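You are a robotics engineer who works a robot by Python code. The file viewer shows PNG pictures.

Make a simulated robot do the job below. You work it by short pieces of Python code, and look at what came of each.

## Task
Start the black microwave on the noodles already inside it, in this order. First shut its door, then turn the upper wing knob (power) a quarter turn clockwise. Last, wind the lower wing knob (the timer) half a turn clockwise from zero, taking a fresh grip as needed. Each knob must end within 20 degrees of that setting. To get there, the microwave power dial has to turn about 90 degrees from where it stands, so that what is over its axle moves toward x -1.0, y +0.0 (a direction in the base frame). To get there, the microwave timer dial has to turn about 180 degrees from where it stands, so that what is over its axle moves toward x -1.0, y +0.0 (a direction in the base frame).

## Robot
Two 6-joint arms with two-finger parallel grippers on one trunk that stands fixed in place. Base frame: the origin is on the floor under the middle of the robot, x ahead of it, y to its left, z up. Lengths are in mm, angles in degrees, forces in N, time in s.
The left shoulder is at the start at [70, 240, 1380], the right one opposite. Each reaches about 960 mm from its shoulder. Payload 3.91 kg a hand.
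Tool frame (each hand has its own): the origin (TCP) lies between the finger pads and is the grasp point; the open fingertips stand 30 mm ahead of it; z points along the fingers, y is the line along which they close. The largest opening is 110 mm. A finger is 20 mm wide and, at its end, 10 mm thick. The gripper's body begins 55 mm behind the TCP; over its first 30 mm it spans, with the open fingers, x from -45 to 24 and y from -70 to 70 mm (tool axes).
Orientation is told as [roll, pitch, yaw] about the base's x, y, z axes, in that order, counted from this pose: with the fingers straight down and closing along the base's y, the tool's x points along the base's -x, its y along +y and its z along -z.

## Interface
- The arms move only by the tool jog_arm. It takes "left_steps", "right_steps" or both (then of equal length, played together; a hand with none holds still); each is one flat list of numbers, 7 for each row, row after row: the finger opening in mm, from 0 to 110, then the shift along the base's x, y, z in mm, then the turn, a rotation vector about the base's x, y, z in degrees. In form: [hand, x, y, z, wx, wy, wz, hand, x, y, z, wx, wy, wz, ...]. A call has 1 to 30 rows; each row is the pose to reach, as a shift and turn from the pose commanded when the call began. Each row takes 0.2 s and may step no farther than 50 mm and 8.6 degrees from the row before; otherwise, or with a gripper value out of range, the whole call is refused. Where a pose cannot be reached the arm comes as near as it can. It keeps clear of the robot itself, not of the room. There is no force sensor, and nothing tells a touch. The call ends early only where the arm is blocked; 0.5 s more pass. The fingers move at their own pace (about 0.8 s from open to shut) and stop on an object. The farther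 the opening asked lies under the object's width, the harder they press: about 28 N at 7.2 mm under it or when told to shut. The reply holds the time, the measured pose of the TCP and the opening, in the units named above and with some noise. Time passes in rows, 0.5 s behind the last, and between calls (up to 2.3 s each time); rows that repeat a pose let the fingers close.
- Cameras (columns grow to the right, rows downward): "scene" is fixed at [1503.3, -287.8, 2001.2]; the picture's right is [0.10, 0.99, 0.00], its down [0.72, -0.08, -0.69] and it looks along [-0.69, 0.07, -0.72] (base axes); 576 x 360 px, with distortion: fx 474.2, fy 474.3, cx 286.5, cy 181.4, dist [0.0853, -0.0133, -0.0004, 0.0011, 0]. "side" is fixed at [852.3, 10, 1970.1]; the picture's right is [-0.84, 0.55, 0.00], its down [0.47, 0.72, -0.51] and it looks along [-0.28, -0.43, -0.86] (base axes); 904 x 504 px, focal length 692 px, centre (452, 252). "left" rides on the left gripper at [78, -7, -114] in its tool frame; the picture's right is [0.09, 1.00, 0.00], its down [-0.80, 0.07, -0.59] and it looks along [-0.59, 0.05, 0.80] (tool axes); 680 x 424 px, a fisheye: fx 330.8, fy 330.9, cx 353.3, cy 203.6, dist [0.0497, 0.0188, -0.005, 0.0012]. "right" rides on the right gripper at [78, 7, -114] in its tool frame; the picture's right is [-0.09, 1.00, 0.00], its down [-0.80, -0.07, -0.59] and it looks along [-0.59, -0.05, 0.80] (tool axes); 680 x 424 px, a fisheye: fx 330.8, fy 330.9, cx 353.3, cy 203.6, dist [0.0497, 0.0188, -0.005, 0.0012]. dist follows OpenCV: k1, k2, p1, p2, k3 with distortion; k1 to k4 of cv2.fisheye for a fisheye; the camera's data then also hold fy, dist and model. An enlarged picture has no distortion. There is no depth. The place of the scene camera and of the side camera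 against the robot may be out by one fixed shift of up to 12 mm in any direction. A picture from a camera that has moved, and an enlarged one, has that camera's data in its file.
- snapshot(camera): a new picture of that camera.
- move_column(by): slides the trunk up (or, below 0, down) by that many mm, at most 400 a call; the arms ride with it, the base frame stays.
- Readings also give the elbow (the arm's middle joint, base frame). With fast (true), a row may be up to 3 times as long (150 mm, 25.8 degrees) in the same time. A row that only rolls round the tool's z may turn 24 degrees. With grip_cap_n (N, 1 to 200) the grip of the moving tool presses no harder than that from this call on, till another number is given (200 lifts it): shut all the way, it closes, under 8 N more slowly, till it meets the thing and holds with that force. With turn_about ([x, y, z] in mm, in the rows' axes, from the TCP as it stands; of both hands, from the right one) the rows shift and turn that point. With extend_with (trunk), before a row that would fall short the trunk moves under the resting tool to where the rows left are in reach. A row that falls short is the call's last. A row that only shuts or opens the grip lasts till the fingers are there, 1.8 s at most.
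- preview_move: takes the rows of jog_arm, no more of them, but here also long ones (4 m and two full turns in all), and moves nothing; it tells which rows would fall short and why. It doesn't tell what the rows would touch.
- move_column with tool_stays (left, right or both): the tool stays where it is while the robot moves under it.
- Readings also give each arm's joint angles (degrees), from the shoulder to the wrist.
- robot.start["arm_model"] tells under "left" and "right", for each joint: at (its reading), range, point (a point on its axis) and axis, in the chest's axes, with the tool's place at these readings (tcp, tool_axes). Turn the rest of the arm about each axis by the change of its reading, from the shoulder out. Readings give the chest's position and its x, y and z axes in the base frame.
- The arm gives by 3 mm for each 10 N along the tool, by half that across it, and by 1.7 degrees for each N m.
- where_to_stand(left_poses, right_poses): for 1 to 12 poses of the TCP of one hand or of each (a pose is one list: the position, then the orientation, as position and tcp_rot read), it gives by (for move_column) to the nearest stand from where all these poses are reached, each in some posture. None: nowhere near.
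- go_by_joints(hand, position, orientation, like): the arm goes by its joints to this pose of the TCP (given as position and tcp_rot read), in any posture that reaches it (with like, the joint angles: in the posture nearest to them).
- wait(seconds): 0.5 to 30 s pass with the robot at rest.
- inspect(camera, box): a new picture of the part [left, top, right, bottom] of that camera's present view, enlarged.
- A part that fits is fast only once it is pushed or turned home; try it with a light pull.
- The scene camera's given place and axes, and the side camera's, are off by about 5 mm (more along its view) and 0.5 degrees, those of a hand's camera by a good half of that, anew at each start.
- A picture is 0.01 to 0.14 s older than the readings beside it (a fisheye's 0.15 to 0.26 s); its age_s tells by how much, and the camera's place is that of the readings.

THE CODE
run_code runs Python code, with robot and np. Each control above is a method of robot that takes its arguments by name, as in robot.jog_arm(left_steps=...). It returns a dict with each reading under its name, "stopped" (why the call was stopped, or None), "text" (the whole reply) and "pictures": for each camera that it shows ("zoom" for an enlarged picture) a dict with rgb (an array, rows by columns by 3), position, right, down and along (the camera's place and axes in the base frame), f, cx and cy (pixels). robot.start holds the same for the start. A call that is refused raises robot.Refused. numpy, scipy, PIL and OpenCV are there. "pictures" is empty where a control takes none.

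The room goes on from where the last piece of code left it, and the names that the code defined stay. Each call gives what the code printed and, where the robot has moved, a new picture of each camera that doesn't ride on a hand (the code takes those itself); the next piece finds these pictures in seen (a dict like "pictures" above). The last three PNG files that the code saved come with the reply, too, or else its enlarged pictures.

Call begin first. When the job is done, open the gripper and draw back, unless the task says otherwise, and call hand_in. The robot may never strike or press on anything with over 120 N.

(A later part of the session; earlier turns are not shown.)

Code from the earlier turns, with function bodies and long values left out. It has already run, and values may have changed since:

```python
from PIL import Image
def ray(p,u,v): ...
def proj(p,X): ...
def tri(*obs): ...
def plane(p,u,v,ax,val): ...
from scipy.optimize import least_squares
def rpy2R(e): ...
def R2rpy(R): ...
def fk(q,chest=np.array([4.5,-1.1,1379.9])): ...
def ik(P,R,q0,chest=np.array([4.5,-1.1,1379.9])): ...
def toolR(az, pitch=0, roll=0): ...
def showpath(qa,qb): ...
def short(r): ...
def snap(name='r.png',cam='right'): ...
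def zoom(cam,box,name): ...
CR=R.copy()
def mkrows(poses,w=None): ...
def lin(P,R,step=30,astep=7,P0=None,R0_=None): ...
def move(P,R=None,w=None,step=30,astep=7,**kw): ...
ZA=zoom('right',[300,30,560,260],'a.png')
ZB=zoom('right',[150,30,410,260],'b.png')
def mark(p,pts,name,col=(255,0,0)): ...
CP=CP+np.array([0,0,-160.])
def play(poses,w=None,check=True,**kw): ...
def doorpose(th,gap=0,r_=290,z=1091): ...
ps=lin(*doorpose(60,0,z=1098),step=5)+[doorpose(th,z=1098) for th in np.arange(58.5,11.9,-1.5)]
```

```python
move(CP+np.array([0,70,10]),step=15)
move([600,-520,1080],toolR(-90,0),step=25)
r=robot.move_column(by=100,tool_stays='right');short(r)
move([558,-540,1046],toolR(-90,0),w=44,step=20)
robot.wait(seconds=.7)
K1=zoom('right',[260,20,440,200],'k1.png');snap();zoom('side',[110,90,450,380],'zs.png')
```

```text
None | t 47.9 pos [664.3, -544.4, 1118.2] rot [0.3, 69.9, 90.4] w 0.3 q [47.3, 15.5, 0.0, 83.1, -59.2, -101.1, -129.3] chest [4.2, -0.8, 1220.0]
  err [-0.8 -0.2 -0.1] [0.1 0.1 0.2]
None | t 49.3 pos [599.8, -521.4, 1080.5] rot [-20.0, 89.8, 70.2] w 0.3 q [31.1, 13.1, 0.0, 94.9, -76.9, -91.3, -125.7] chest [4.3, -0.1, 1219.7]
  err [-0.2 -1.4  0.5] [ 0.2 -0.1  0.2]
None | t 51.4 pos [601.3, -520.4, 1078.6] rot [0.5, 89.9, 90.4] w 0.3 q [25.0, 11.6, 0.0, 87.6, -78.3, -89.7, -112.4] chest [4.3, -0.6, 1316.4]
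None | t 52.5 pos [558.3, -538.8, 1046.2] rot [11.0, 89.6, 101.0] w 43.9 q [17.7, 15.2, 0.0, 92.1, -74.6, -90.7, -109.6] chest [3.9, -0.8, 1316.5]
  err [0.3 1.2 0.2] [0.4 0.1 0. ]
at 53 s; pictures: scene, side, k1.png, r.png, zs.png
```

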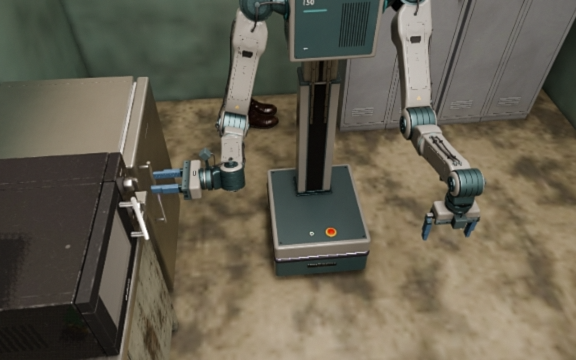

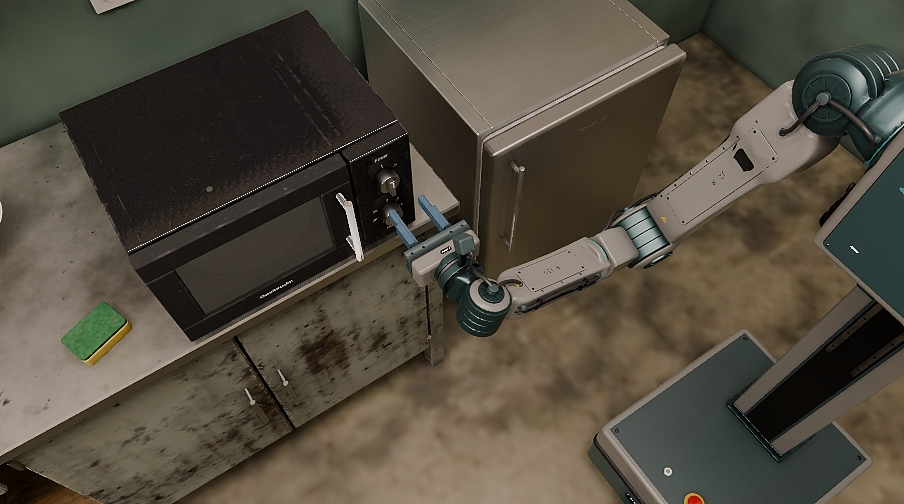

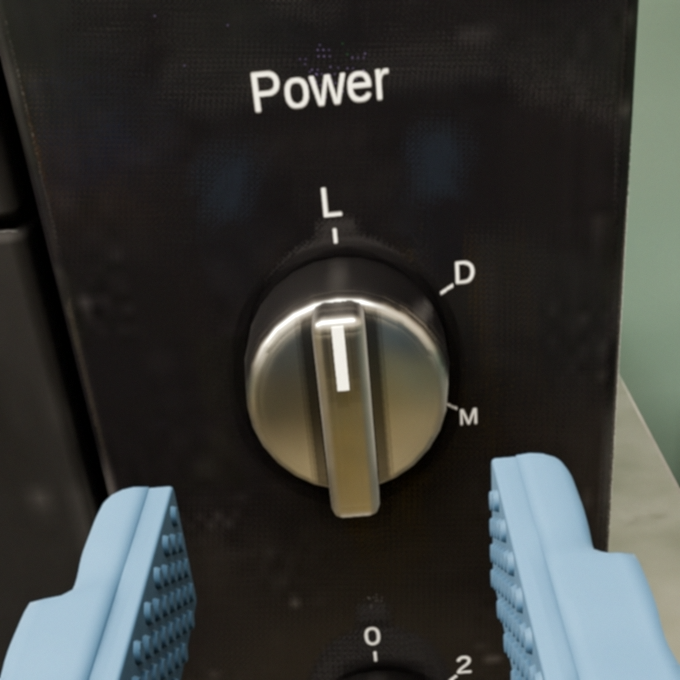

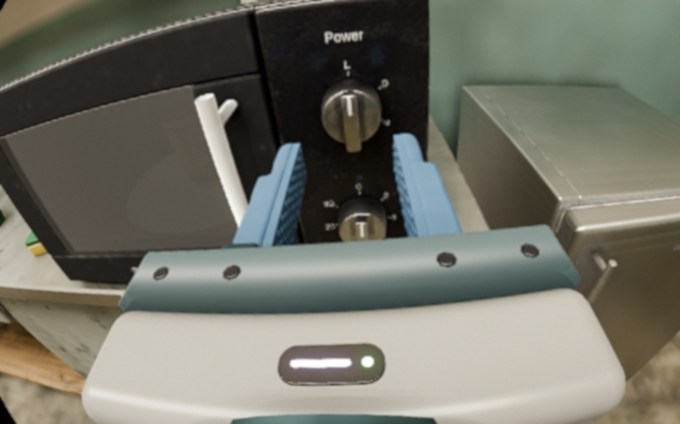

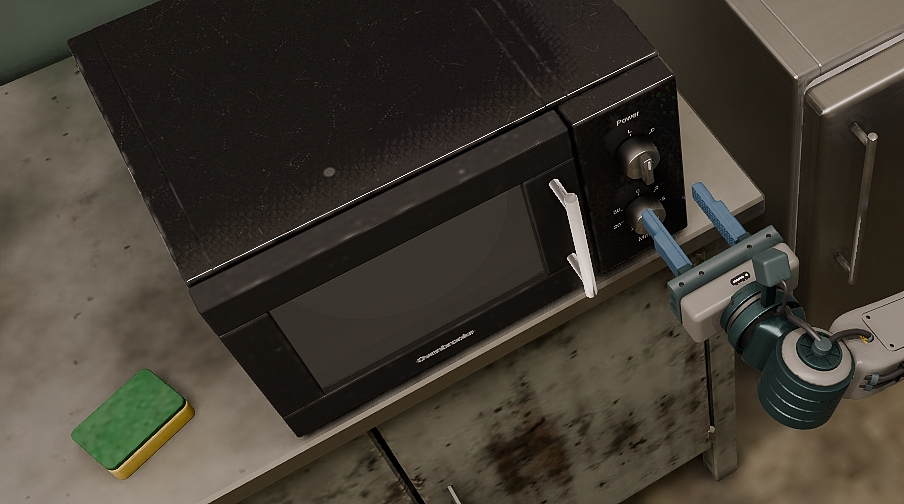

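```python
move(CP,toolR(-90,0,90),astep=8);robot.wait(seconds=.7)
K2=zoom('right',[260,20,440,200],'k2.png')
move(CP,toolR(-90,0,179),astep=8);robot.wait(seconds=.7)
K3=zoom('right',[260,20,440,200],'k3.png')
```

```text
None | t 56.1 pos [557.7, -540.0, 1044.7] rot [-90.0, 0.1, -0.1] w 43.9 q [17.6, 15.3, 0.0, 92.0, -74.8, -90.6, -19.5] chest [4.1, -0.7, 1316.5]
  err [-0.3  0.  -1.3] [ 0.   0.1 -0.1]
None | t 60.0 pos [558.4, -540.8, 1045.0] rot [-83.2, -88.8, -6.8] w 43.9 q [17.8, 15.2, 0.0, 91.9, -74.7, -90.7, 69.4] chest [4.1, -0.8, 1316.5]
  err [ 0.4 -0.8 -1. ] [ 0.1  0.2 -0. ]
at 61 s; pictures: scene, side, k2.png, k3.png
```

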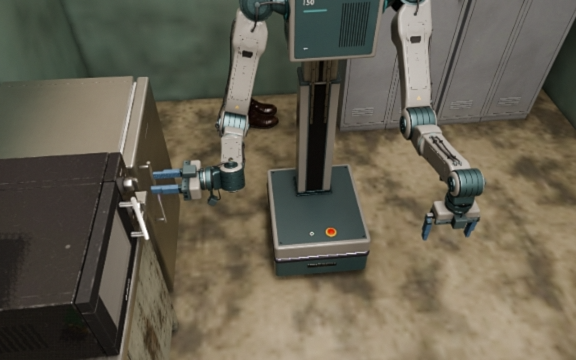

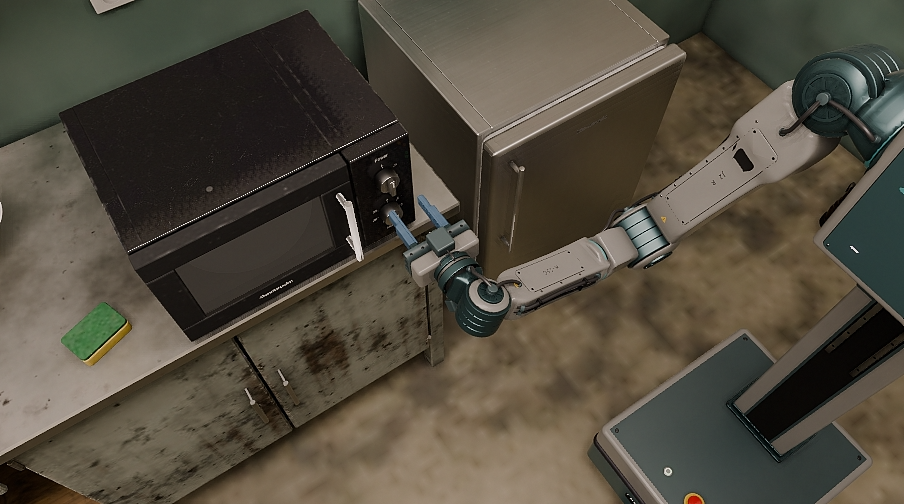

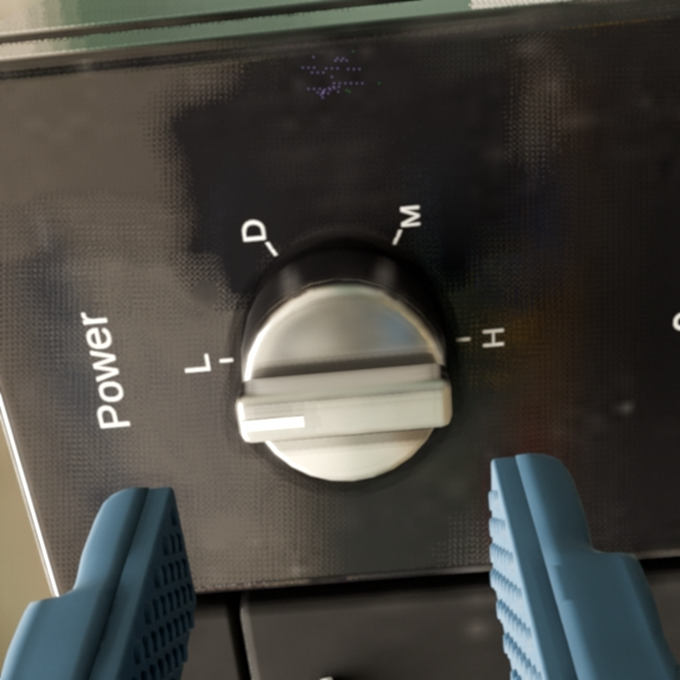

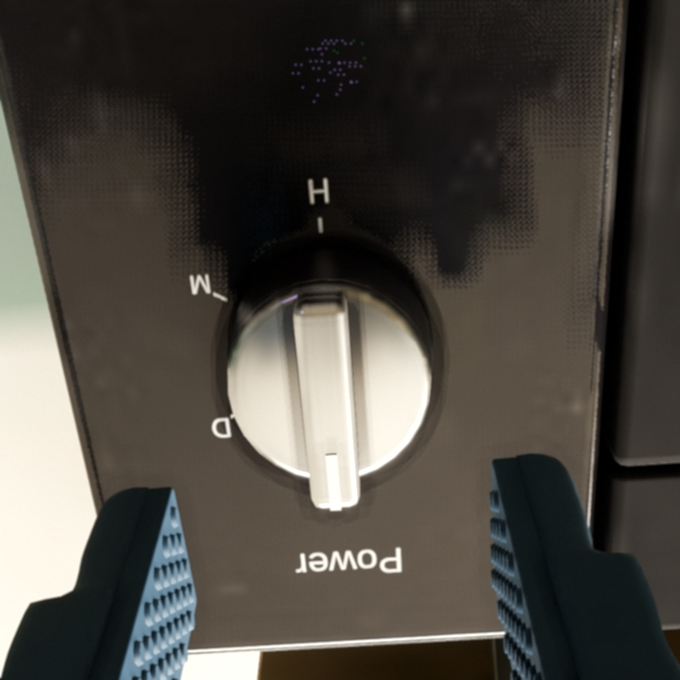

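```python
for n,obs in [('mark inner',[(K1,343,391),(K2,305,422),(K3,331,454)]),('mark outer',[(K1,337,326),(K2,243,427),(K3,335,509)]),
  ('wing bottom front',[(K1,356,515),(K2,450,410),(K3,322,315)]),
  ('disc',[(K1,348,396),(K2,345,382),(K3,329,384)]),
  ('L tick',[(K1,335,235),(K2,226,360)]),('H tick',[(K2,463,339),(K3,320,225)]),('D',[(K1,464,272),(K2,254,230),(K3,221,428)]),('M',[(K1,468,416),(K2,409,215),(K3,200,285)])]:
    print(n,tri(*obs))
# joint fit with a lateral camera offset
obsall={'mi':[(K1,343,391),(K2,305,422),(K3,331,454)],'mo':[(K1,337,326),(K2,243,427),(K3,335,509)],'wb':[(K1,356,515),(K2,450,410),(K3,322,315)],
'D':[(K1,464,272),(K2,254,230),(K3,221,428),(ZA,390,14),(ZB,442,55)],'M':[(K1,468,416),(K2,409,215),(K3,200,285)],'L':[(K1,335,235),(K2,226,360),(ZB,357,28)],'H':[(K2,463,339),(K3,320,225)],
'0':[(K1,372,636),(ZA,294,291),(ZB,416,319)],'lmi':[(ZA,310,390),(ZB,415,418)]}
obsall['mi']+=[(ZA,333,66),(ZB,346,110)]
keys=list(obsall)
def corr(p,c):
    q=dict(p);B=np.stack([p['right'],p['down'],p['along']],1);q['position']=p['position']+B@c[:3];return q
def res(x):
    out=list(x[:3]/4*1.0)
    for i,k in enumerate(keys):
        for p,u,v in obsall[k]: out+=list((proj(corr(p,x[:3]),x[3+3*i:6+3*i])[0]-[u,v])/3)
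    return np.array(out)
x0=np.r_[np.zeros(3),np.concatenate([tri(*obsall[k])[0] for k in keys])]
so=least_squares(res,x0);print(so.x[:3].round(1),np.abs(so.fun).max())
for i,k in enumerate(keys):print(k,so.x[3+3*i:6+3*i].round(1))
```

```text
mark inner (array([ 556.2, -612. , 1052.2]), [2.7, 1.9, 3.2])
mark outer (array([ 556.2, -612.3, 1063.3]), [2.7, 1.8, 3.3])
wing bottom front (array([ 556.4, -613. , 1027.3]), [2.3, 1.3, 2.9])
disc (array([ 555.9, -627.9, 1045.1]), [2.9, 1.9, 3.1])
L tick (array([ 557.6, -645.8, 1070. ]), [1.8, 1.8])
H tick (array([ 554.4, -646.2, 1021.6]), [2.4, 2.4])
D (array([ 532. , -646.6, 1060.2]), [3.0, 2.0, 3.4])
M (array([ 531.9, -646.8, 1030.8]), [3.0, 2.1, 3.4])
[2.8 0.9 0.3] 1.1725832443084225
mi [ 556.6 -610.1 1051.1]
mo [ 556.4 -610.2 1062.1]
wb [ 556.6 -610.7 1026.4]
D [ 532.6 -644.4 1059.1]
M [ 532.3 -644.2 1030. ]
L [ 556.4 -643.3 1068.1]
H [ 556.2 -643.7 1020.5]
0 [ 556.5 -645.5  976.7]
lmi [ 556.8 -611.5  954. ]
at 61 s; pictures: none, as the robot has not moved
```

```python
KU=np.array([556.4,-592,1044.4]);KL=np.array([556.5,-592,947.3])
move(KU+[0,45,0],toolR(-90,0,0),w=30,astep=8)
move(KU,step=6);robot.wait(seconds=.5)
zoom('right',[260,50,440,230],'k1.png');zoom('scene',[110,160,170,210],'zc.png');zoom('side',[350,140,450,240],'zs.png')
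```

```text
None | t 65.8 pos [556.6, -546.8, 1045.2] rot [115.7, 89.9, -154.5] w 29.7 q [17.4, 16.1, 0.0, 91.6, -74.0, -90.5, -108.9] chest [4.1, -0.8, 1316.5]
  err [0.2 0.2 0.8] [-0.   0.1 -0.2]
None | t 67.8 pos [556.9, -592.5, 1044.7] rot [145.1, 89.9, -125.0] w 29.8 q [17.4, 21.8, 0.0, 89.4, -68.3, -89.8, -106.7] chest [4.0, -1.0, 1316.5]
  err [ 0.5 -0.5  0.3] [-0.1  0.1 -0.1]
at 68 s; pictures: scene, side, k1.png, zc.png, zs.png
```

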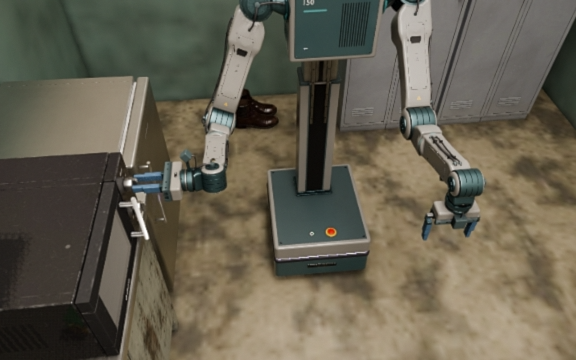

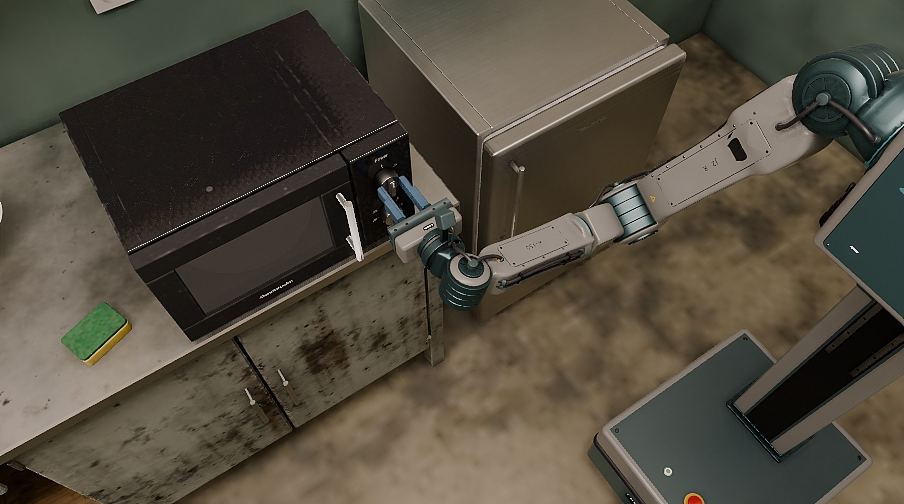

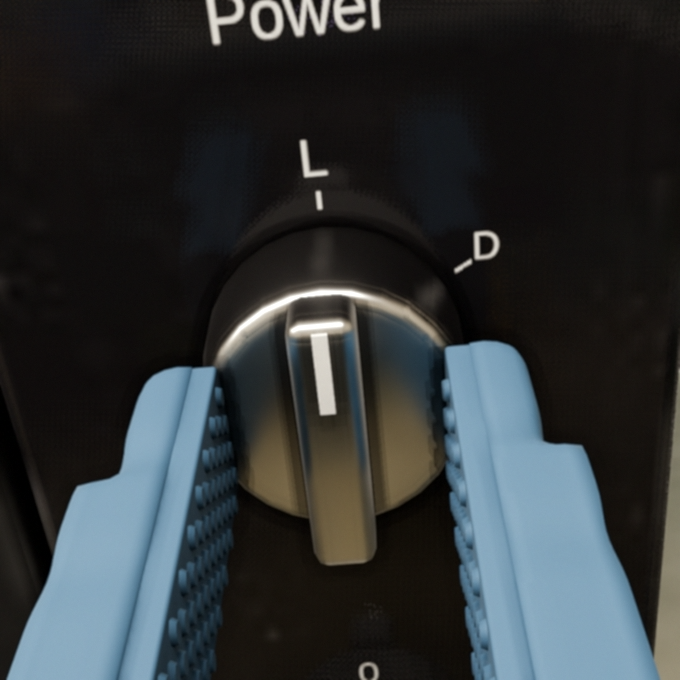

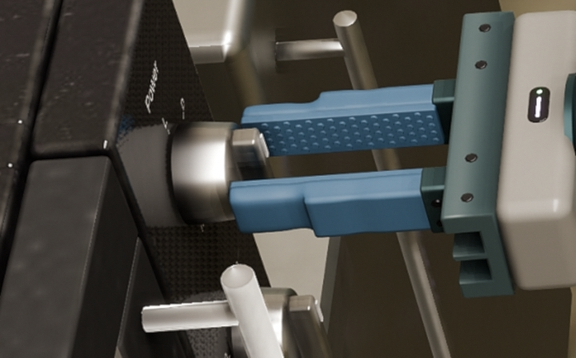

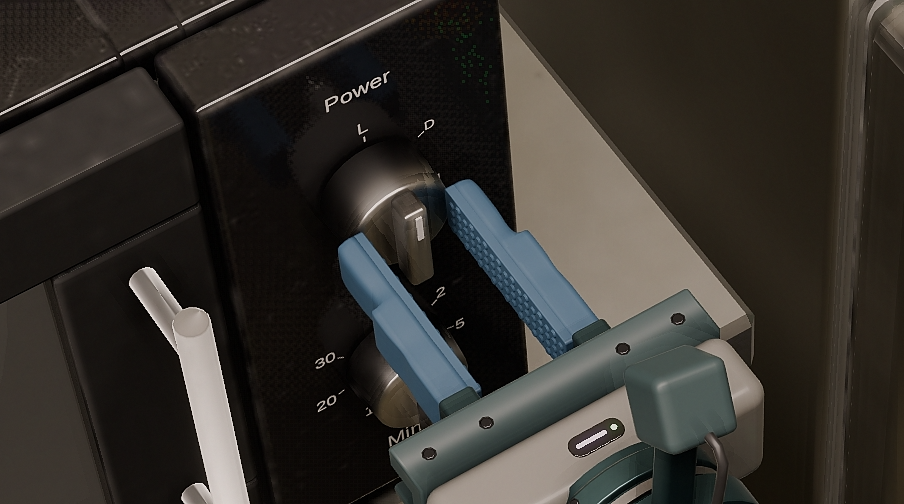

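```python
KU[1]=-591;KL[1]=-591
play([(KU,CR,30)]+[(KU,CR,0)]*2,grip_cap_n=25)
robot.wait(seconds=.5)
play([(KU,toolR(-90,0,a)) for a in range(3,31,3)])
robot.wait(seconds=.5)
zoom('right',[260,50,440,230],'k1.png');zoom('side',[350,140,450,240],'zs.png')
```

```text
None | t 69.6 pos [557.1, -592.1, 1044.3] rot [67.4, 89.9, 157.3] w 9.0 q [17.4, 21.8, 0.0, 89.4, -68.3, -89.8, -106.7] chest [4.0, -0.9, 1316.5]
  err [ 0.7 -1.1 -0.1] [ 0.   0.1 -0.1]
None | t 72.7 pos [557.4, -592.1, 1044.4] rot [-89.8, 60.0, 0.2] w 9.0 q [17.5, 21.8, 0.0, 89.4, -68.2, -89.7, -76.7] chest [4.1, -0.7, 1316.5]
  err [ 1.  -1.1  0. ] [0.1 0.  0. ]
at 73 s; pictures: scene, side, k1.png, zs.png
```

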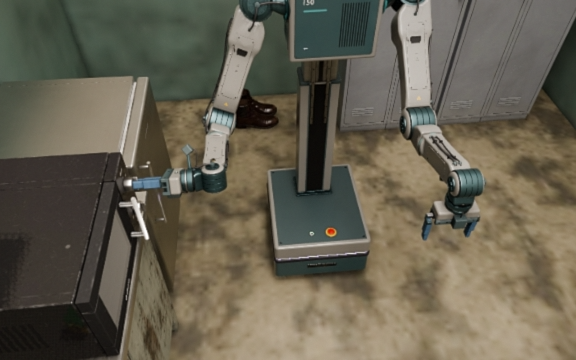

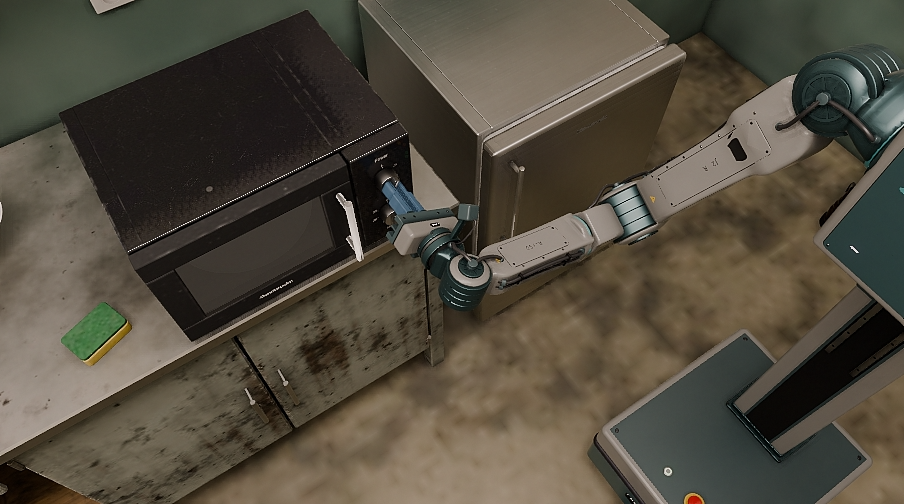

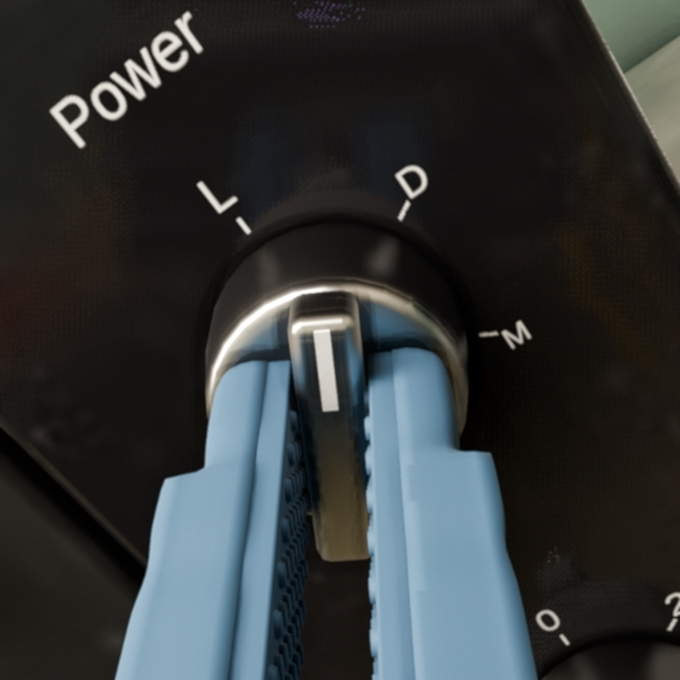

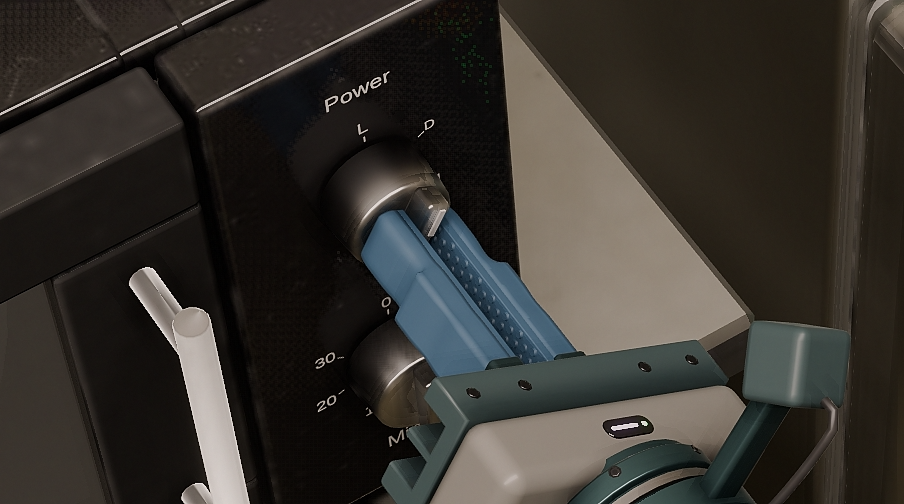

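```python
play([(KU,toolR(-90,0,a)) for a in range(33,91,3)])
play([(CP,CR,30)]*3)
move(KU+[0,50,0],step=8)
robot.wait(seconds=.7)
U1=zoom('right',[260,20,440,200],'k1.png');zoom('side',[350,140,450,240],'zs.png')
```

```text
None | t 77.8 pos [556.9, -592.0, 1044.3] rot [-90.0, -0.1, 0.1] w 9.0 q [17.5, 21.8, 0.0, 89.5, -68.2, -89.7, -16.7] chest [4.6, -0.5, 1316.5]
  err [ 0.5 -1.  -0.1] [ 0.  -0.1  0.1]
None | t 78.9 pos [556.6, -592.6, 1044.1] rot [-90.0, -0.1, 0.0] w 29.7 q [17.4, 21.8, 0.0, 89.4, -68.2, -89.8, -16.6] chest [3.9, -0.8, 1316.5]
  err [ 0.2 -1.6 -0.3] [ 0.  -0.1 -0. ]
None | t 81.0 pos [555.3, -541.4, 1044.4] rot [-90.0, -0.1, 0.1] w 29.7 q [17.3, 15.5, 0.0, 92.1, -74.5, -90.5, -19.1] chest [4.1, -0.8, 1316.5]
  err [-1.1 -0.4  0. ] [ 0.  -0.1  0.1]
at 82 s; pictures: scene, side, k1.png, zs.png
```

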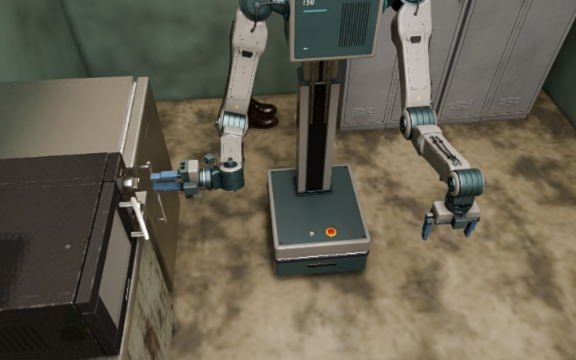

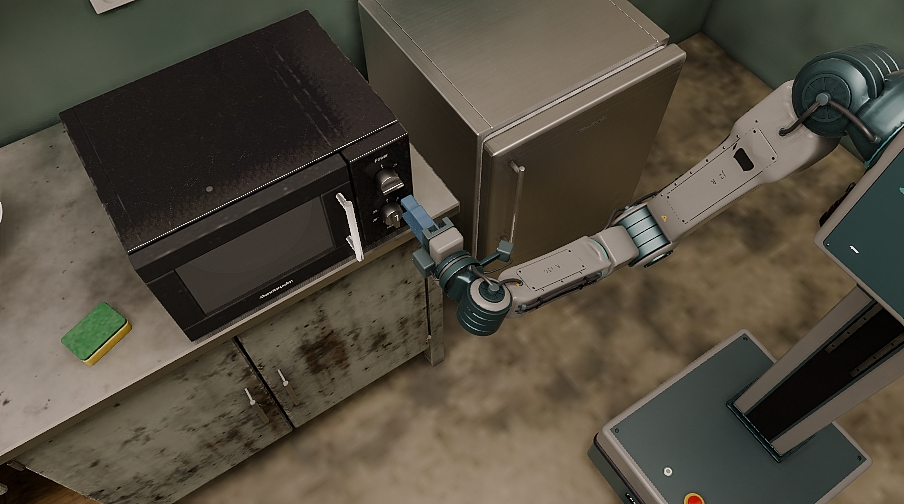

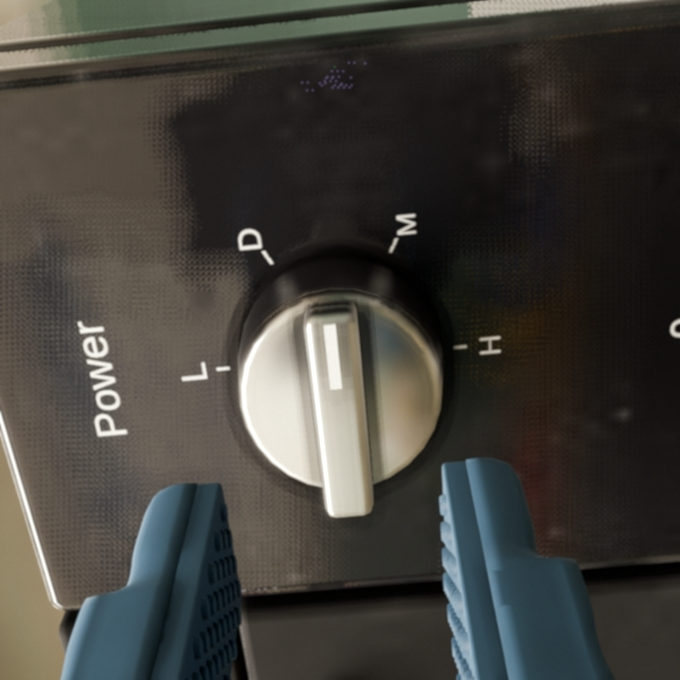

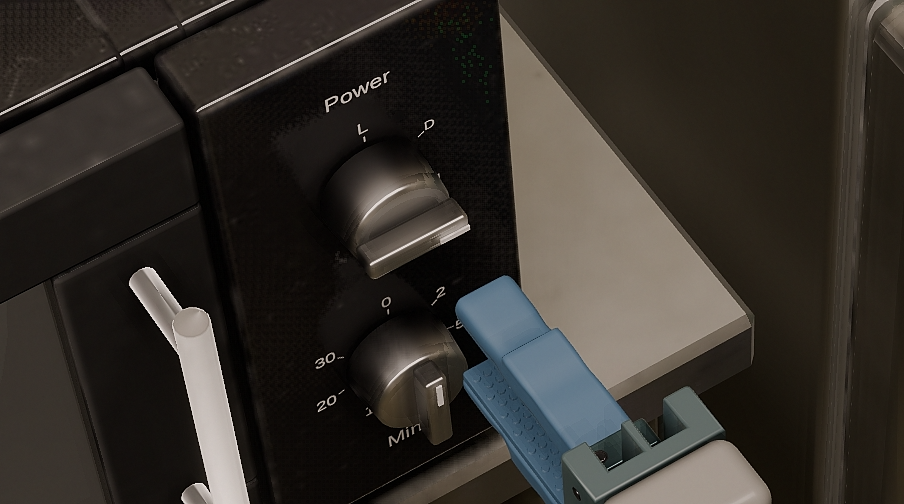

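```python
move(KL+[0,50,0],toolR(-90,0,0),w=30,astep=8,step=15)
robot.wait(seconds=.5)
T0=zoom('right',[260,20,440,200],'k0.png')
move(KL,step=6);robot.wait(seconds=.5)
zoom('right',[260,50,440,230],'k1.png');zoom('side',[350,160,450,260],'zs.png')
```

```text
None | t 84.6 pos [557.0, -541.6, 946.8] rot [-155.4, 89.8, -65.5] w 29.7 q [15.2, 13.0, 0.0, 79.6, -77.3, -87.8, -94.9] chest [4.1, -0.7, 1316.5]
  err [ 0.5 -0.6 -0.5] [-0.2 -0.1 -0.1]
None | t 87.5 pos [556.7, -592.8, 947.0] rot [-117.8, 89.9, -27.8] w 29.7 q [15.7, 18.4, 0.0, 77.0, -72.2, -86.1, -93.1] chest [4.0, -1.0, 1316.5]
  err [ 0.2 -1.8 -0.3] [-0.  -0.1 -0. ]
at 88 s; pictures: scene, side, k0.png, k1.png, zs.png
```

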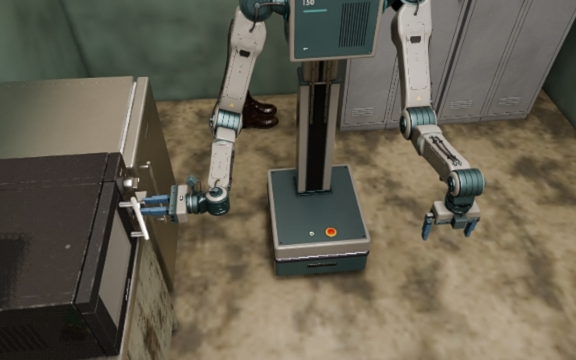

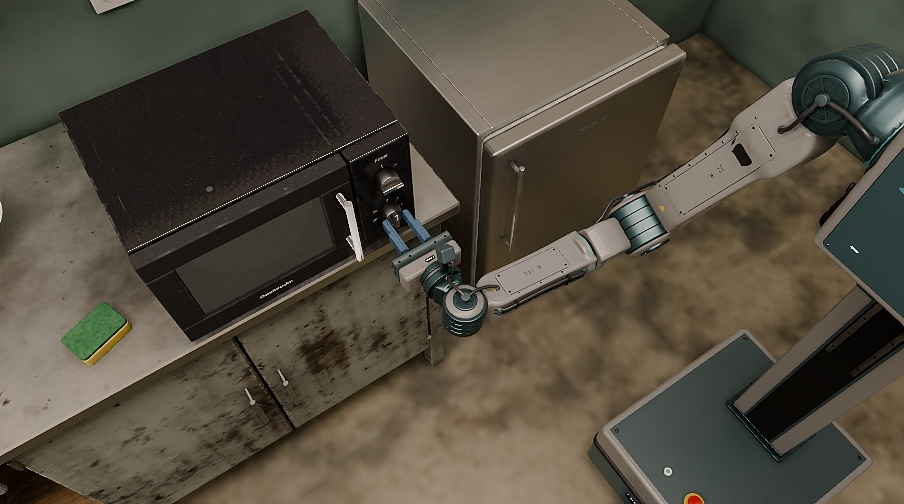

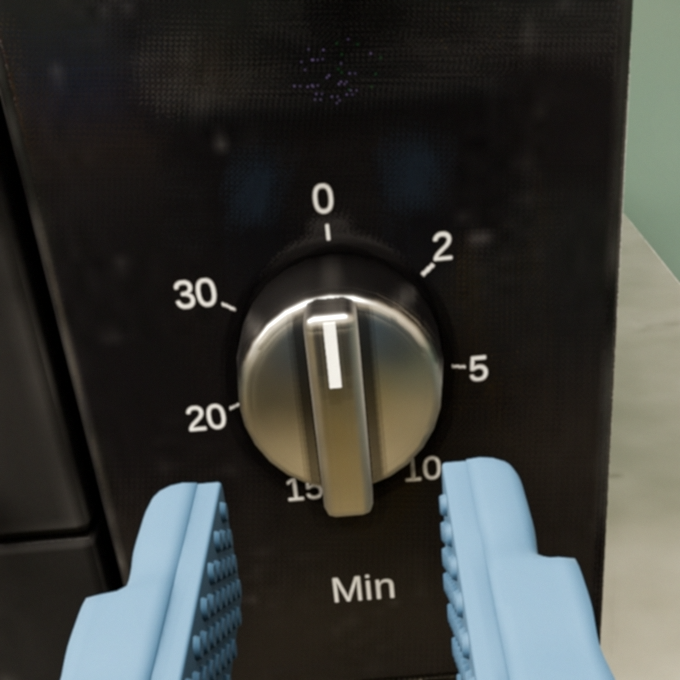

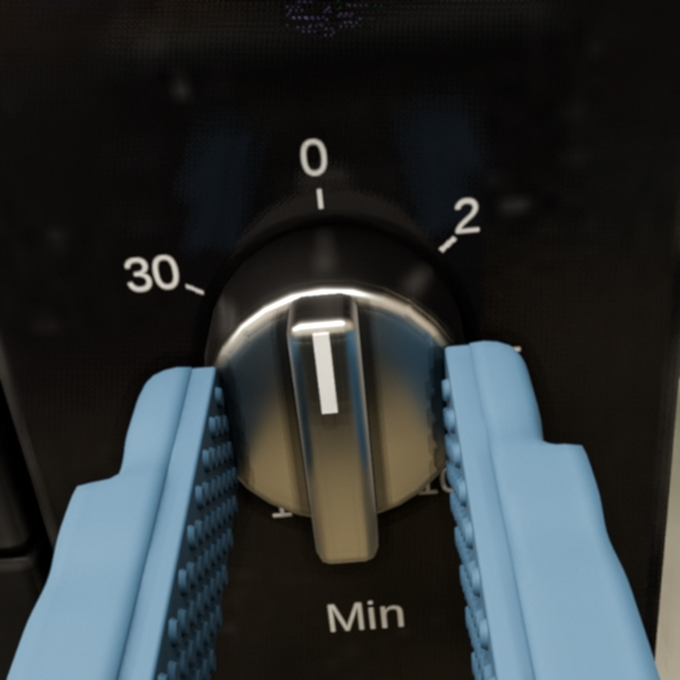

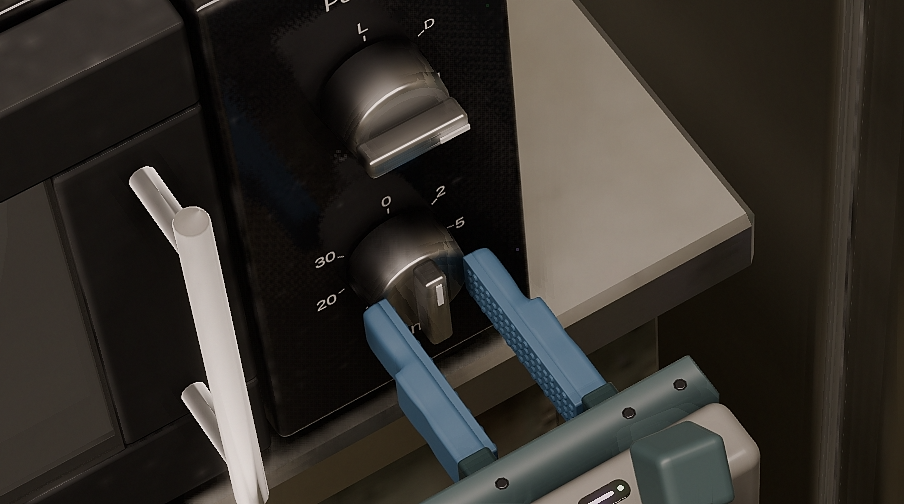

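```python
play([(KL,CR,30)]+[(KL,CR,0)]*2,grip_cap_n=25)
robot.wait(seconds=.5)
play([(KL,toolR(-90,0,a)) for a in range(3,91,3)])
robot.wait(seconds=.5)
zoom('right',[260,50,440,230],'k1.png');zoom('side',[330,160,480,310],'zs.png')
```

```text
None | t 89.8 pos [556.8, -593.1, 947.4] rot [14.4, 90.0, 104.3] w 9.1 q [15.7, 18.4, 0.0, 77.1, -72.0, -86.0, -93.3] chest [3.6, -1.8, 1316.9]
  err [ 0.3 -2.1  0.1] [ 0.   0.  -0.1]
None | t 96.9 pos [556.6, -593.1, 947.2] rot [-90.0, 0.1, 0.1] w 9.1 q [15.6, 18.4, 0.0, 77.1, -72.0, -85.9, -3.3] chest [3.5, -1.8, 1316.9]
  err [ 0.1 -2.1 -0.1] [-0.   0.1  0.1]
at 98 s; pictures: scene, side, k1.png, zs.png
```

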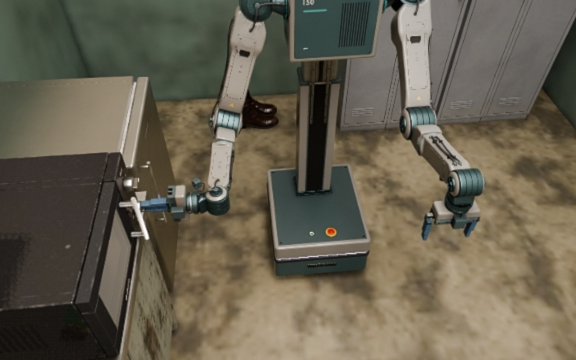

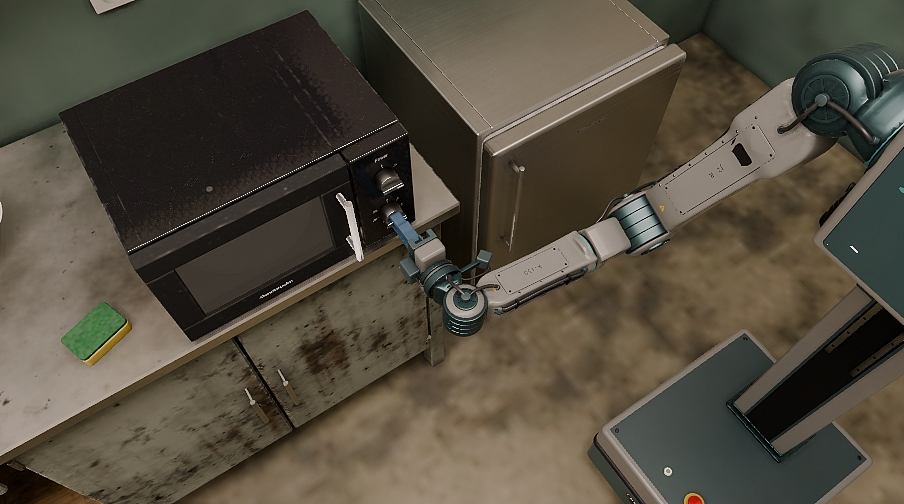

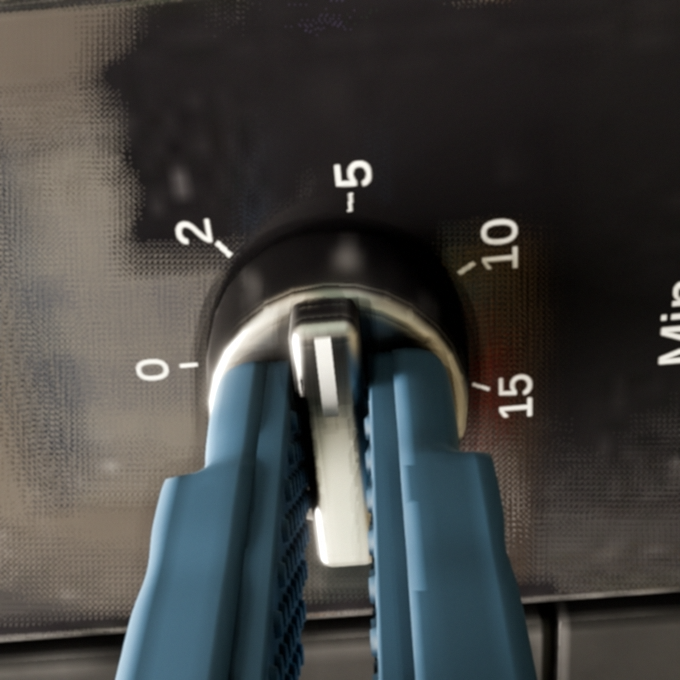

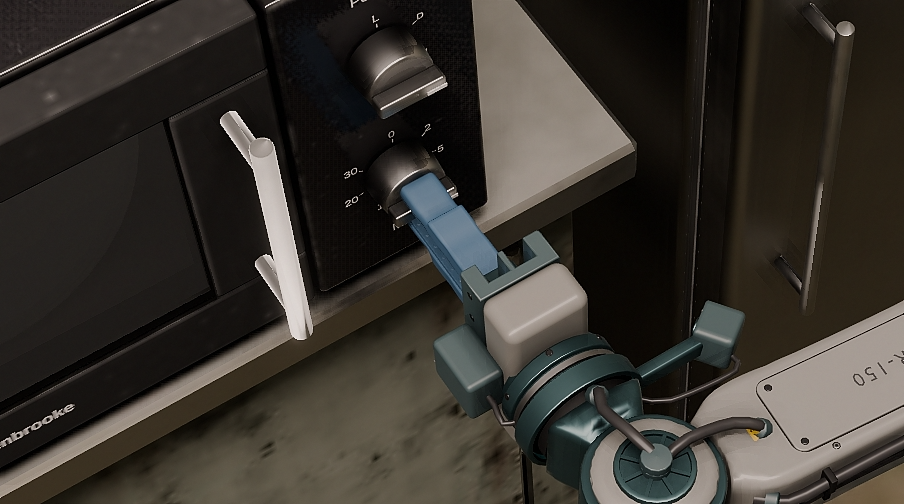

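```python
play([(KL,toolR(-90,0,a)) for a in np.linspace(93,181,30)])
play([(CP,CR,30)]*3)
move(KL+[0,50,0],step=8)
robot.wait(seconds=.7)
T1=zoom('right',[260,20,440,200],'k1.png');snap();zoom('side',[350,150,450,250],'zs.png')
```

```text
None | t 106.9 pos [556.8, -593.1, 947.0] rot [93.1, -89.2, 177.0] w 9.1 q [15.7, 18.4, 0.0, 77.0, -72.1, -85.9, 87.7] chest [3.6, -1.8, 1316.9]
  err [ 0.3 -2.1 -0.3] [-0.   0.2  0.1]
None | t 107.8 pos [557.0, -592.6, 947.3] rot [90.0, -89.2, -179.9] w 29.8 q [15.7, 18.4, 0.0, 77.1, -72.1, -86.0, 87.6] chest [3.7, -1.6, 1316.9]
  err [ 0.5 -1.6  0. ] [-0.   0.2  0.1]
None | t 109.9 pos [557.2, -540.7, 948.2] rot [92.0, -89.2, 177.9] w 29.8 q [15.2, 13.0, 0.0, 79.8, -77.3, -87.7, 85.8] chest [3.7, -1.3, 1316.9]
  err [0.7 0.3 0.9] [-0.   0.2 -0.1]
at 111 s; pictures: scene, side, k1.png, r.png, zs.png
```

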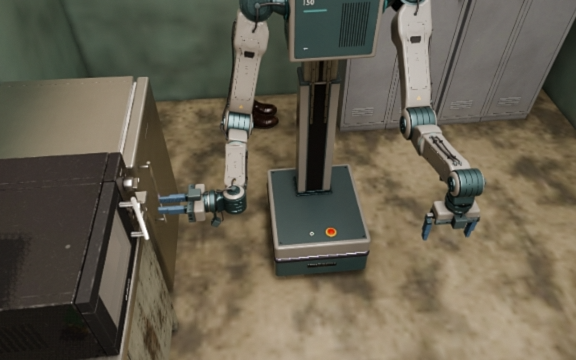

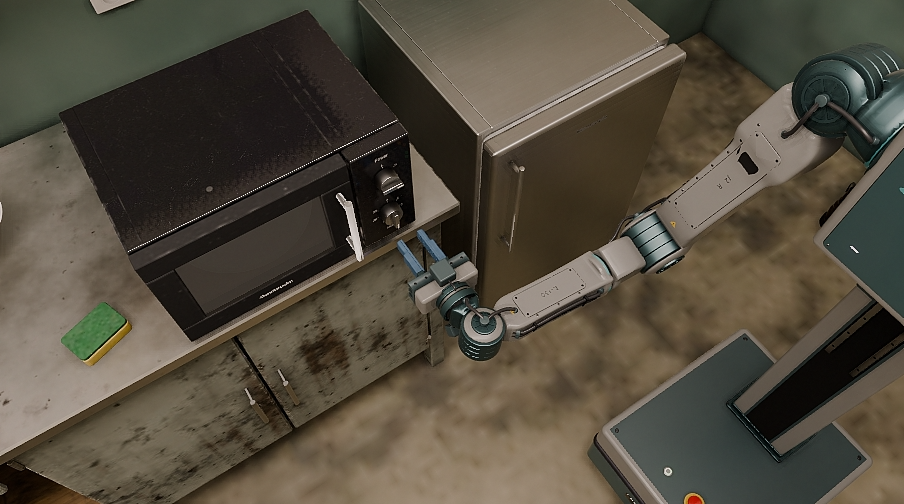

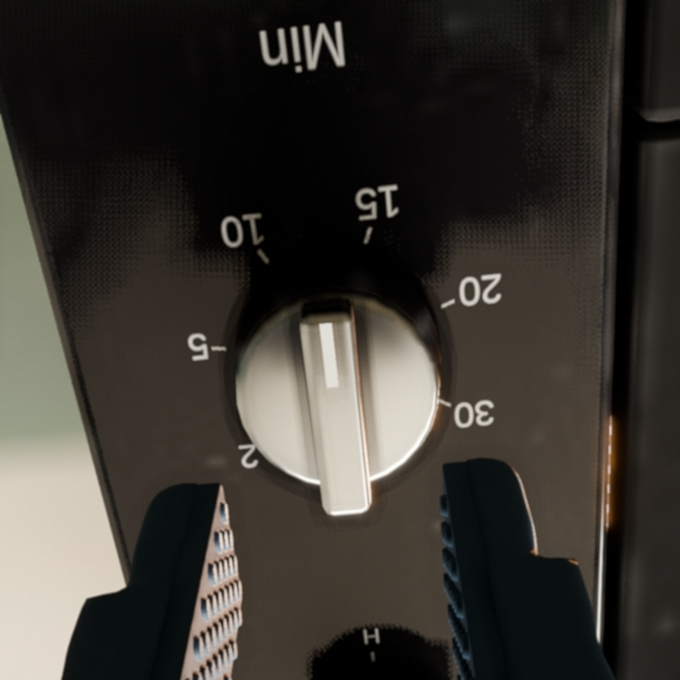

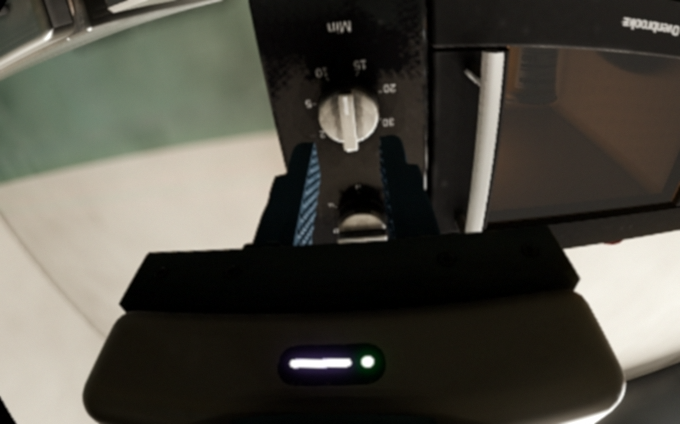

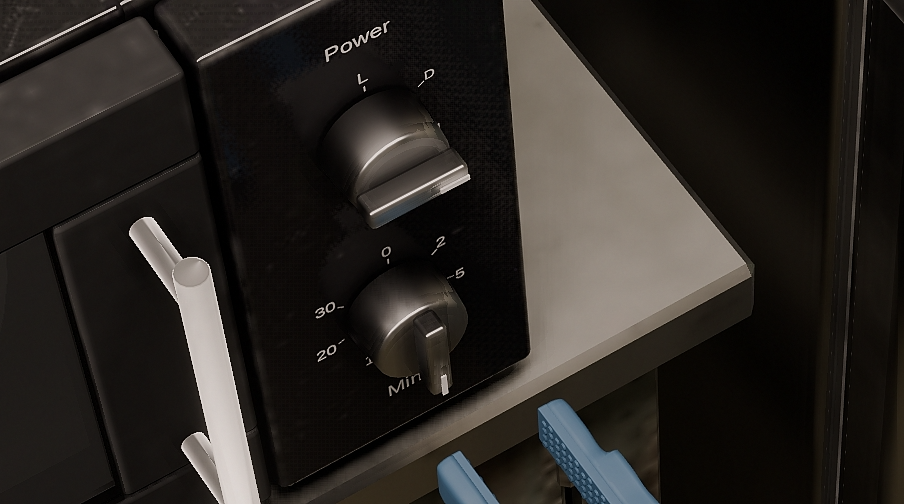

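```python
move([570,-460,990],toolR(-90,0,90),astep=8,step=20)
move([580,-450,1000],toolR(-90,0,0),w=110,astep=8)
robot.wait(seconds=1)
F=zoom('right',[280,0,470,190],'k1.png');snap();zoom('side',[110,90,450,380],'zs.png')
```

```text
None | t 117.1 pos [570.0, -459.3, 989.9] rot [-89.8, -0.3, 0.2] w 29.8 q [17.4, 3.7, 0.0, 85.5, -86.2, -89.6, -12.5] chest [5.3, 0.6, 1316.1]
  err [ 0.   0.7 -0.1] [ 0.2 -0.3  0.2]
None | t 120.1 pos [579.8, -450.1, 999.6] rot [-107.6, 89.9, -17.4] w 110.1 q [18.9, 2.5, 0.0, 84.7, -87.5, -89.7, -103.3] chest [5.4, 0.5, 1316.1]
  err [-0.2 -0.1 -0.4] [-0.  -0.1  0.2]
at 122 s; pictures: scene, side, k1.png, r.png, zs.png
```

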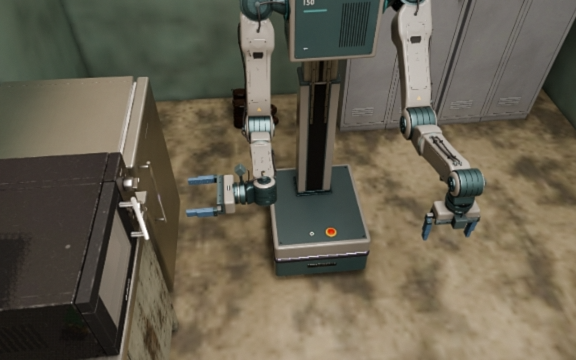

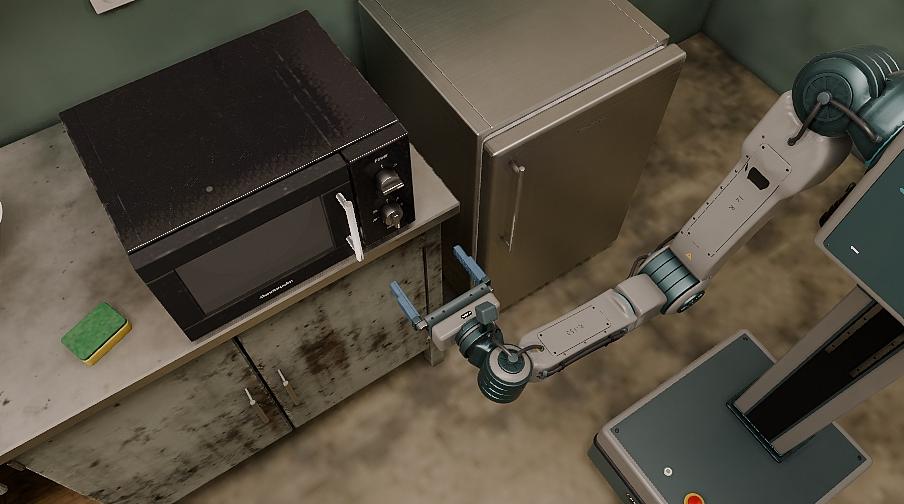

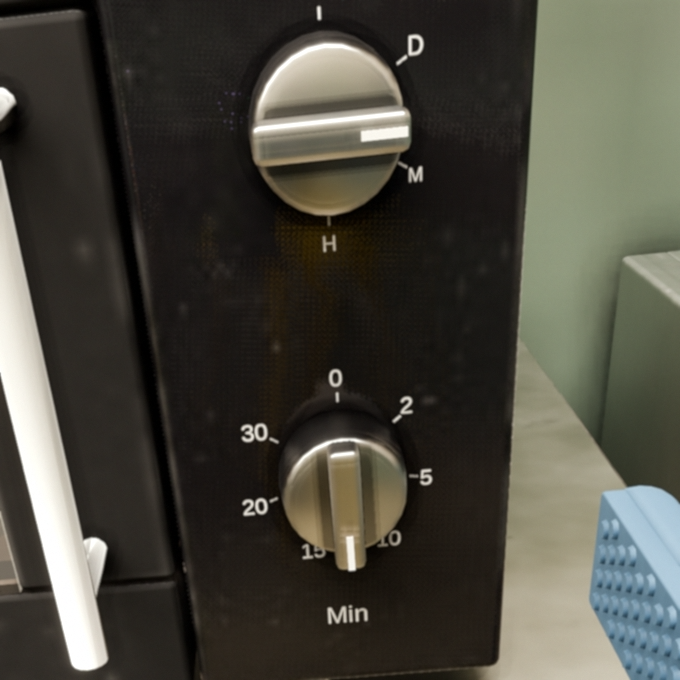

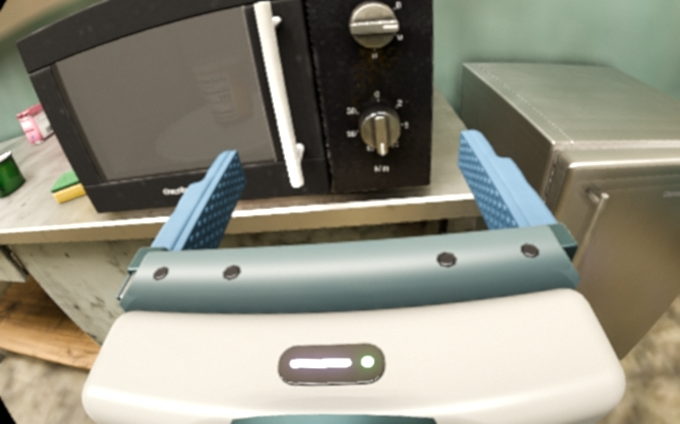

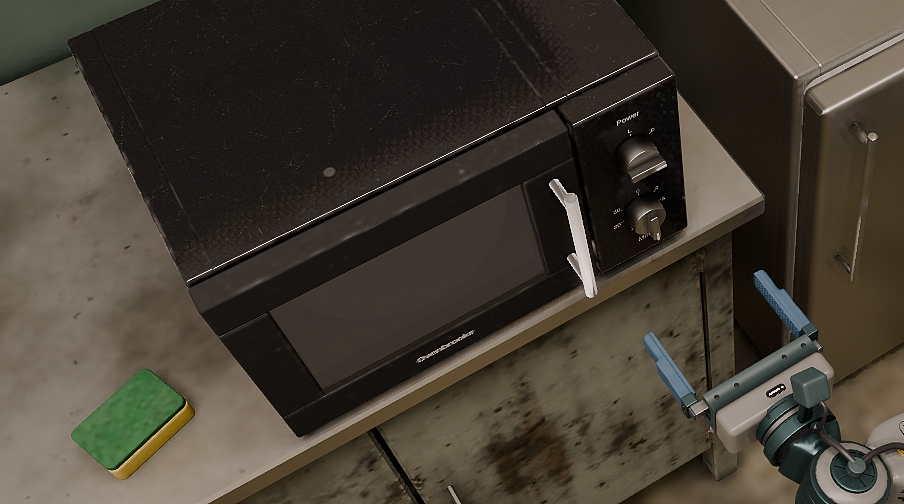

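```python
def ang(p,a,b):
    A=plane(p,*a,1,-610.3);B=plane(p,*b,1,-610.3);d=B-A;return round(float(np.degrees(np.arctan2(-d[0],d[2]))%360),1)
print('power',ang(F,(361,136),(409,131)),'timer',ang(F,(350,537),(352,569)),ang(T1,(345,512),(326,324)))
W1=zoom('right',[130,20,330,220],'w1.png')
robot.wait(seconds=3)
W2=zoom('right',[130,20,330,220],'w2.png')
Image.fromarray(np.hstack([W1['rgb'],W2['rgb']])).save('w.png')
zoom('scene',[60,140,170,360],'zc.png')
zoom('right',[280,0,470,190],'k1.png')
```

```text
power 90.0 timer 178.9 180.8
at 129 s; pictures: scene, side, w.png, zc.png, k1.png
```

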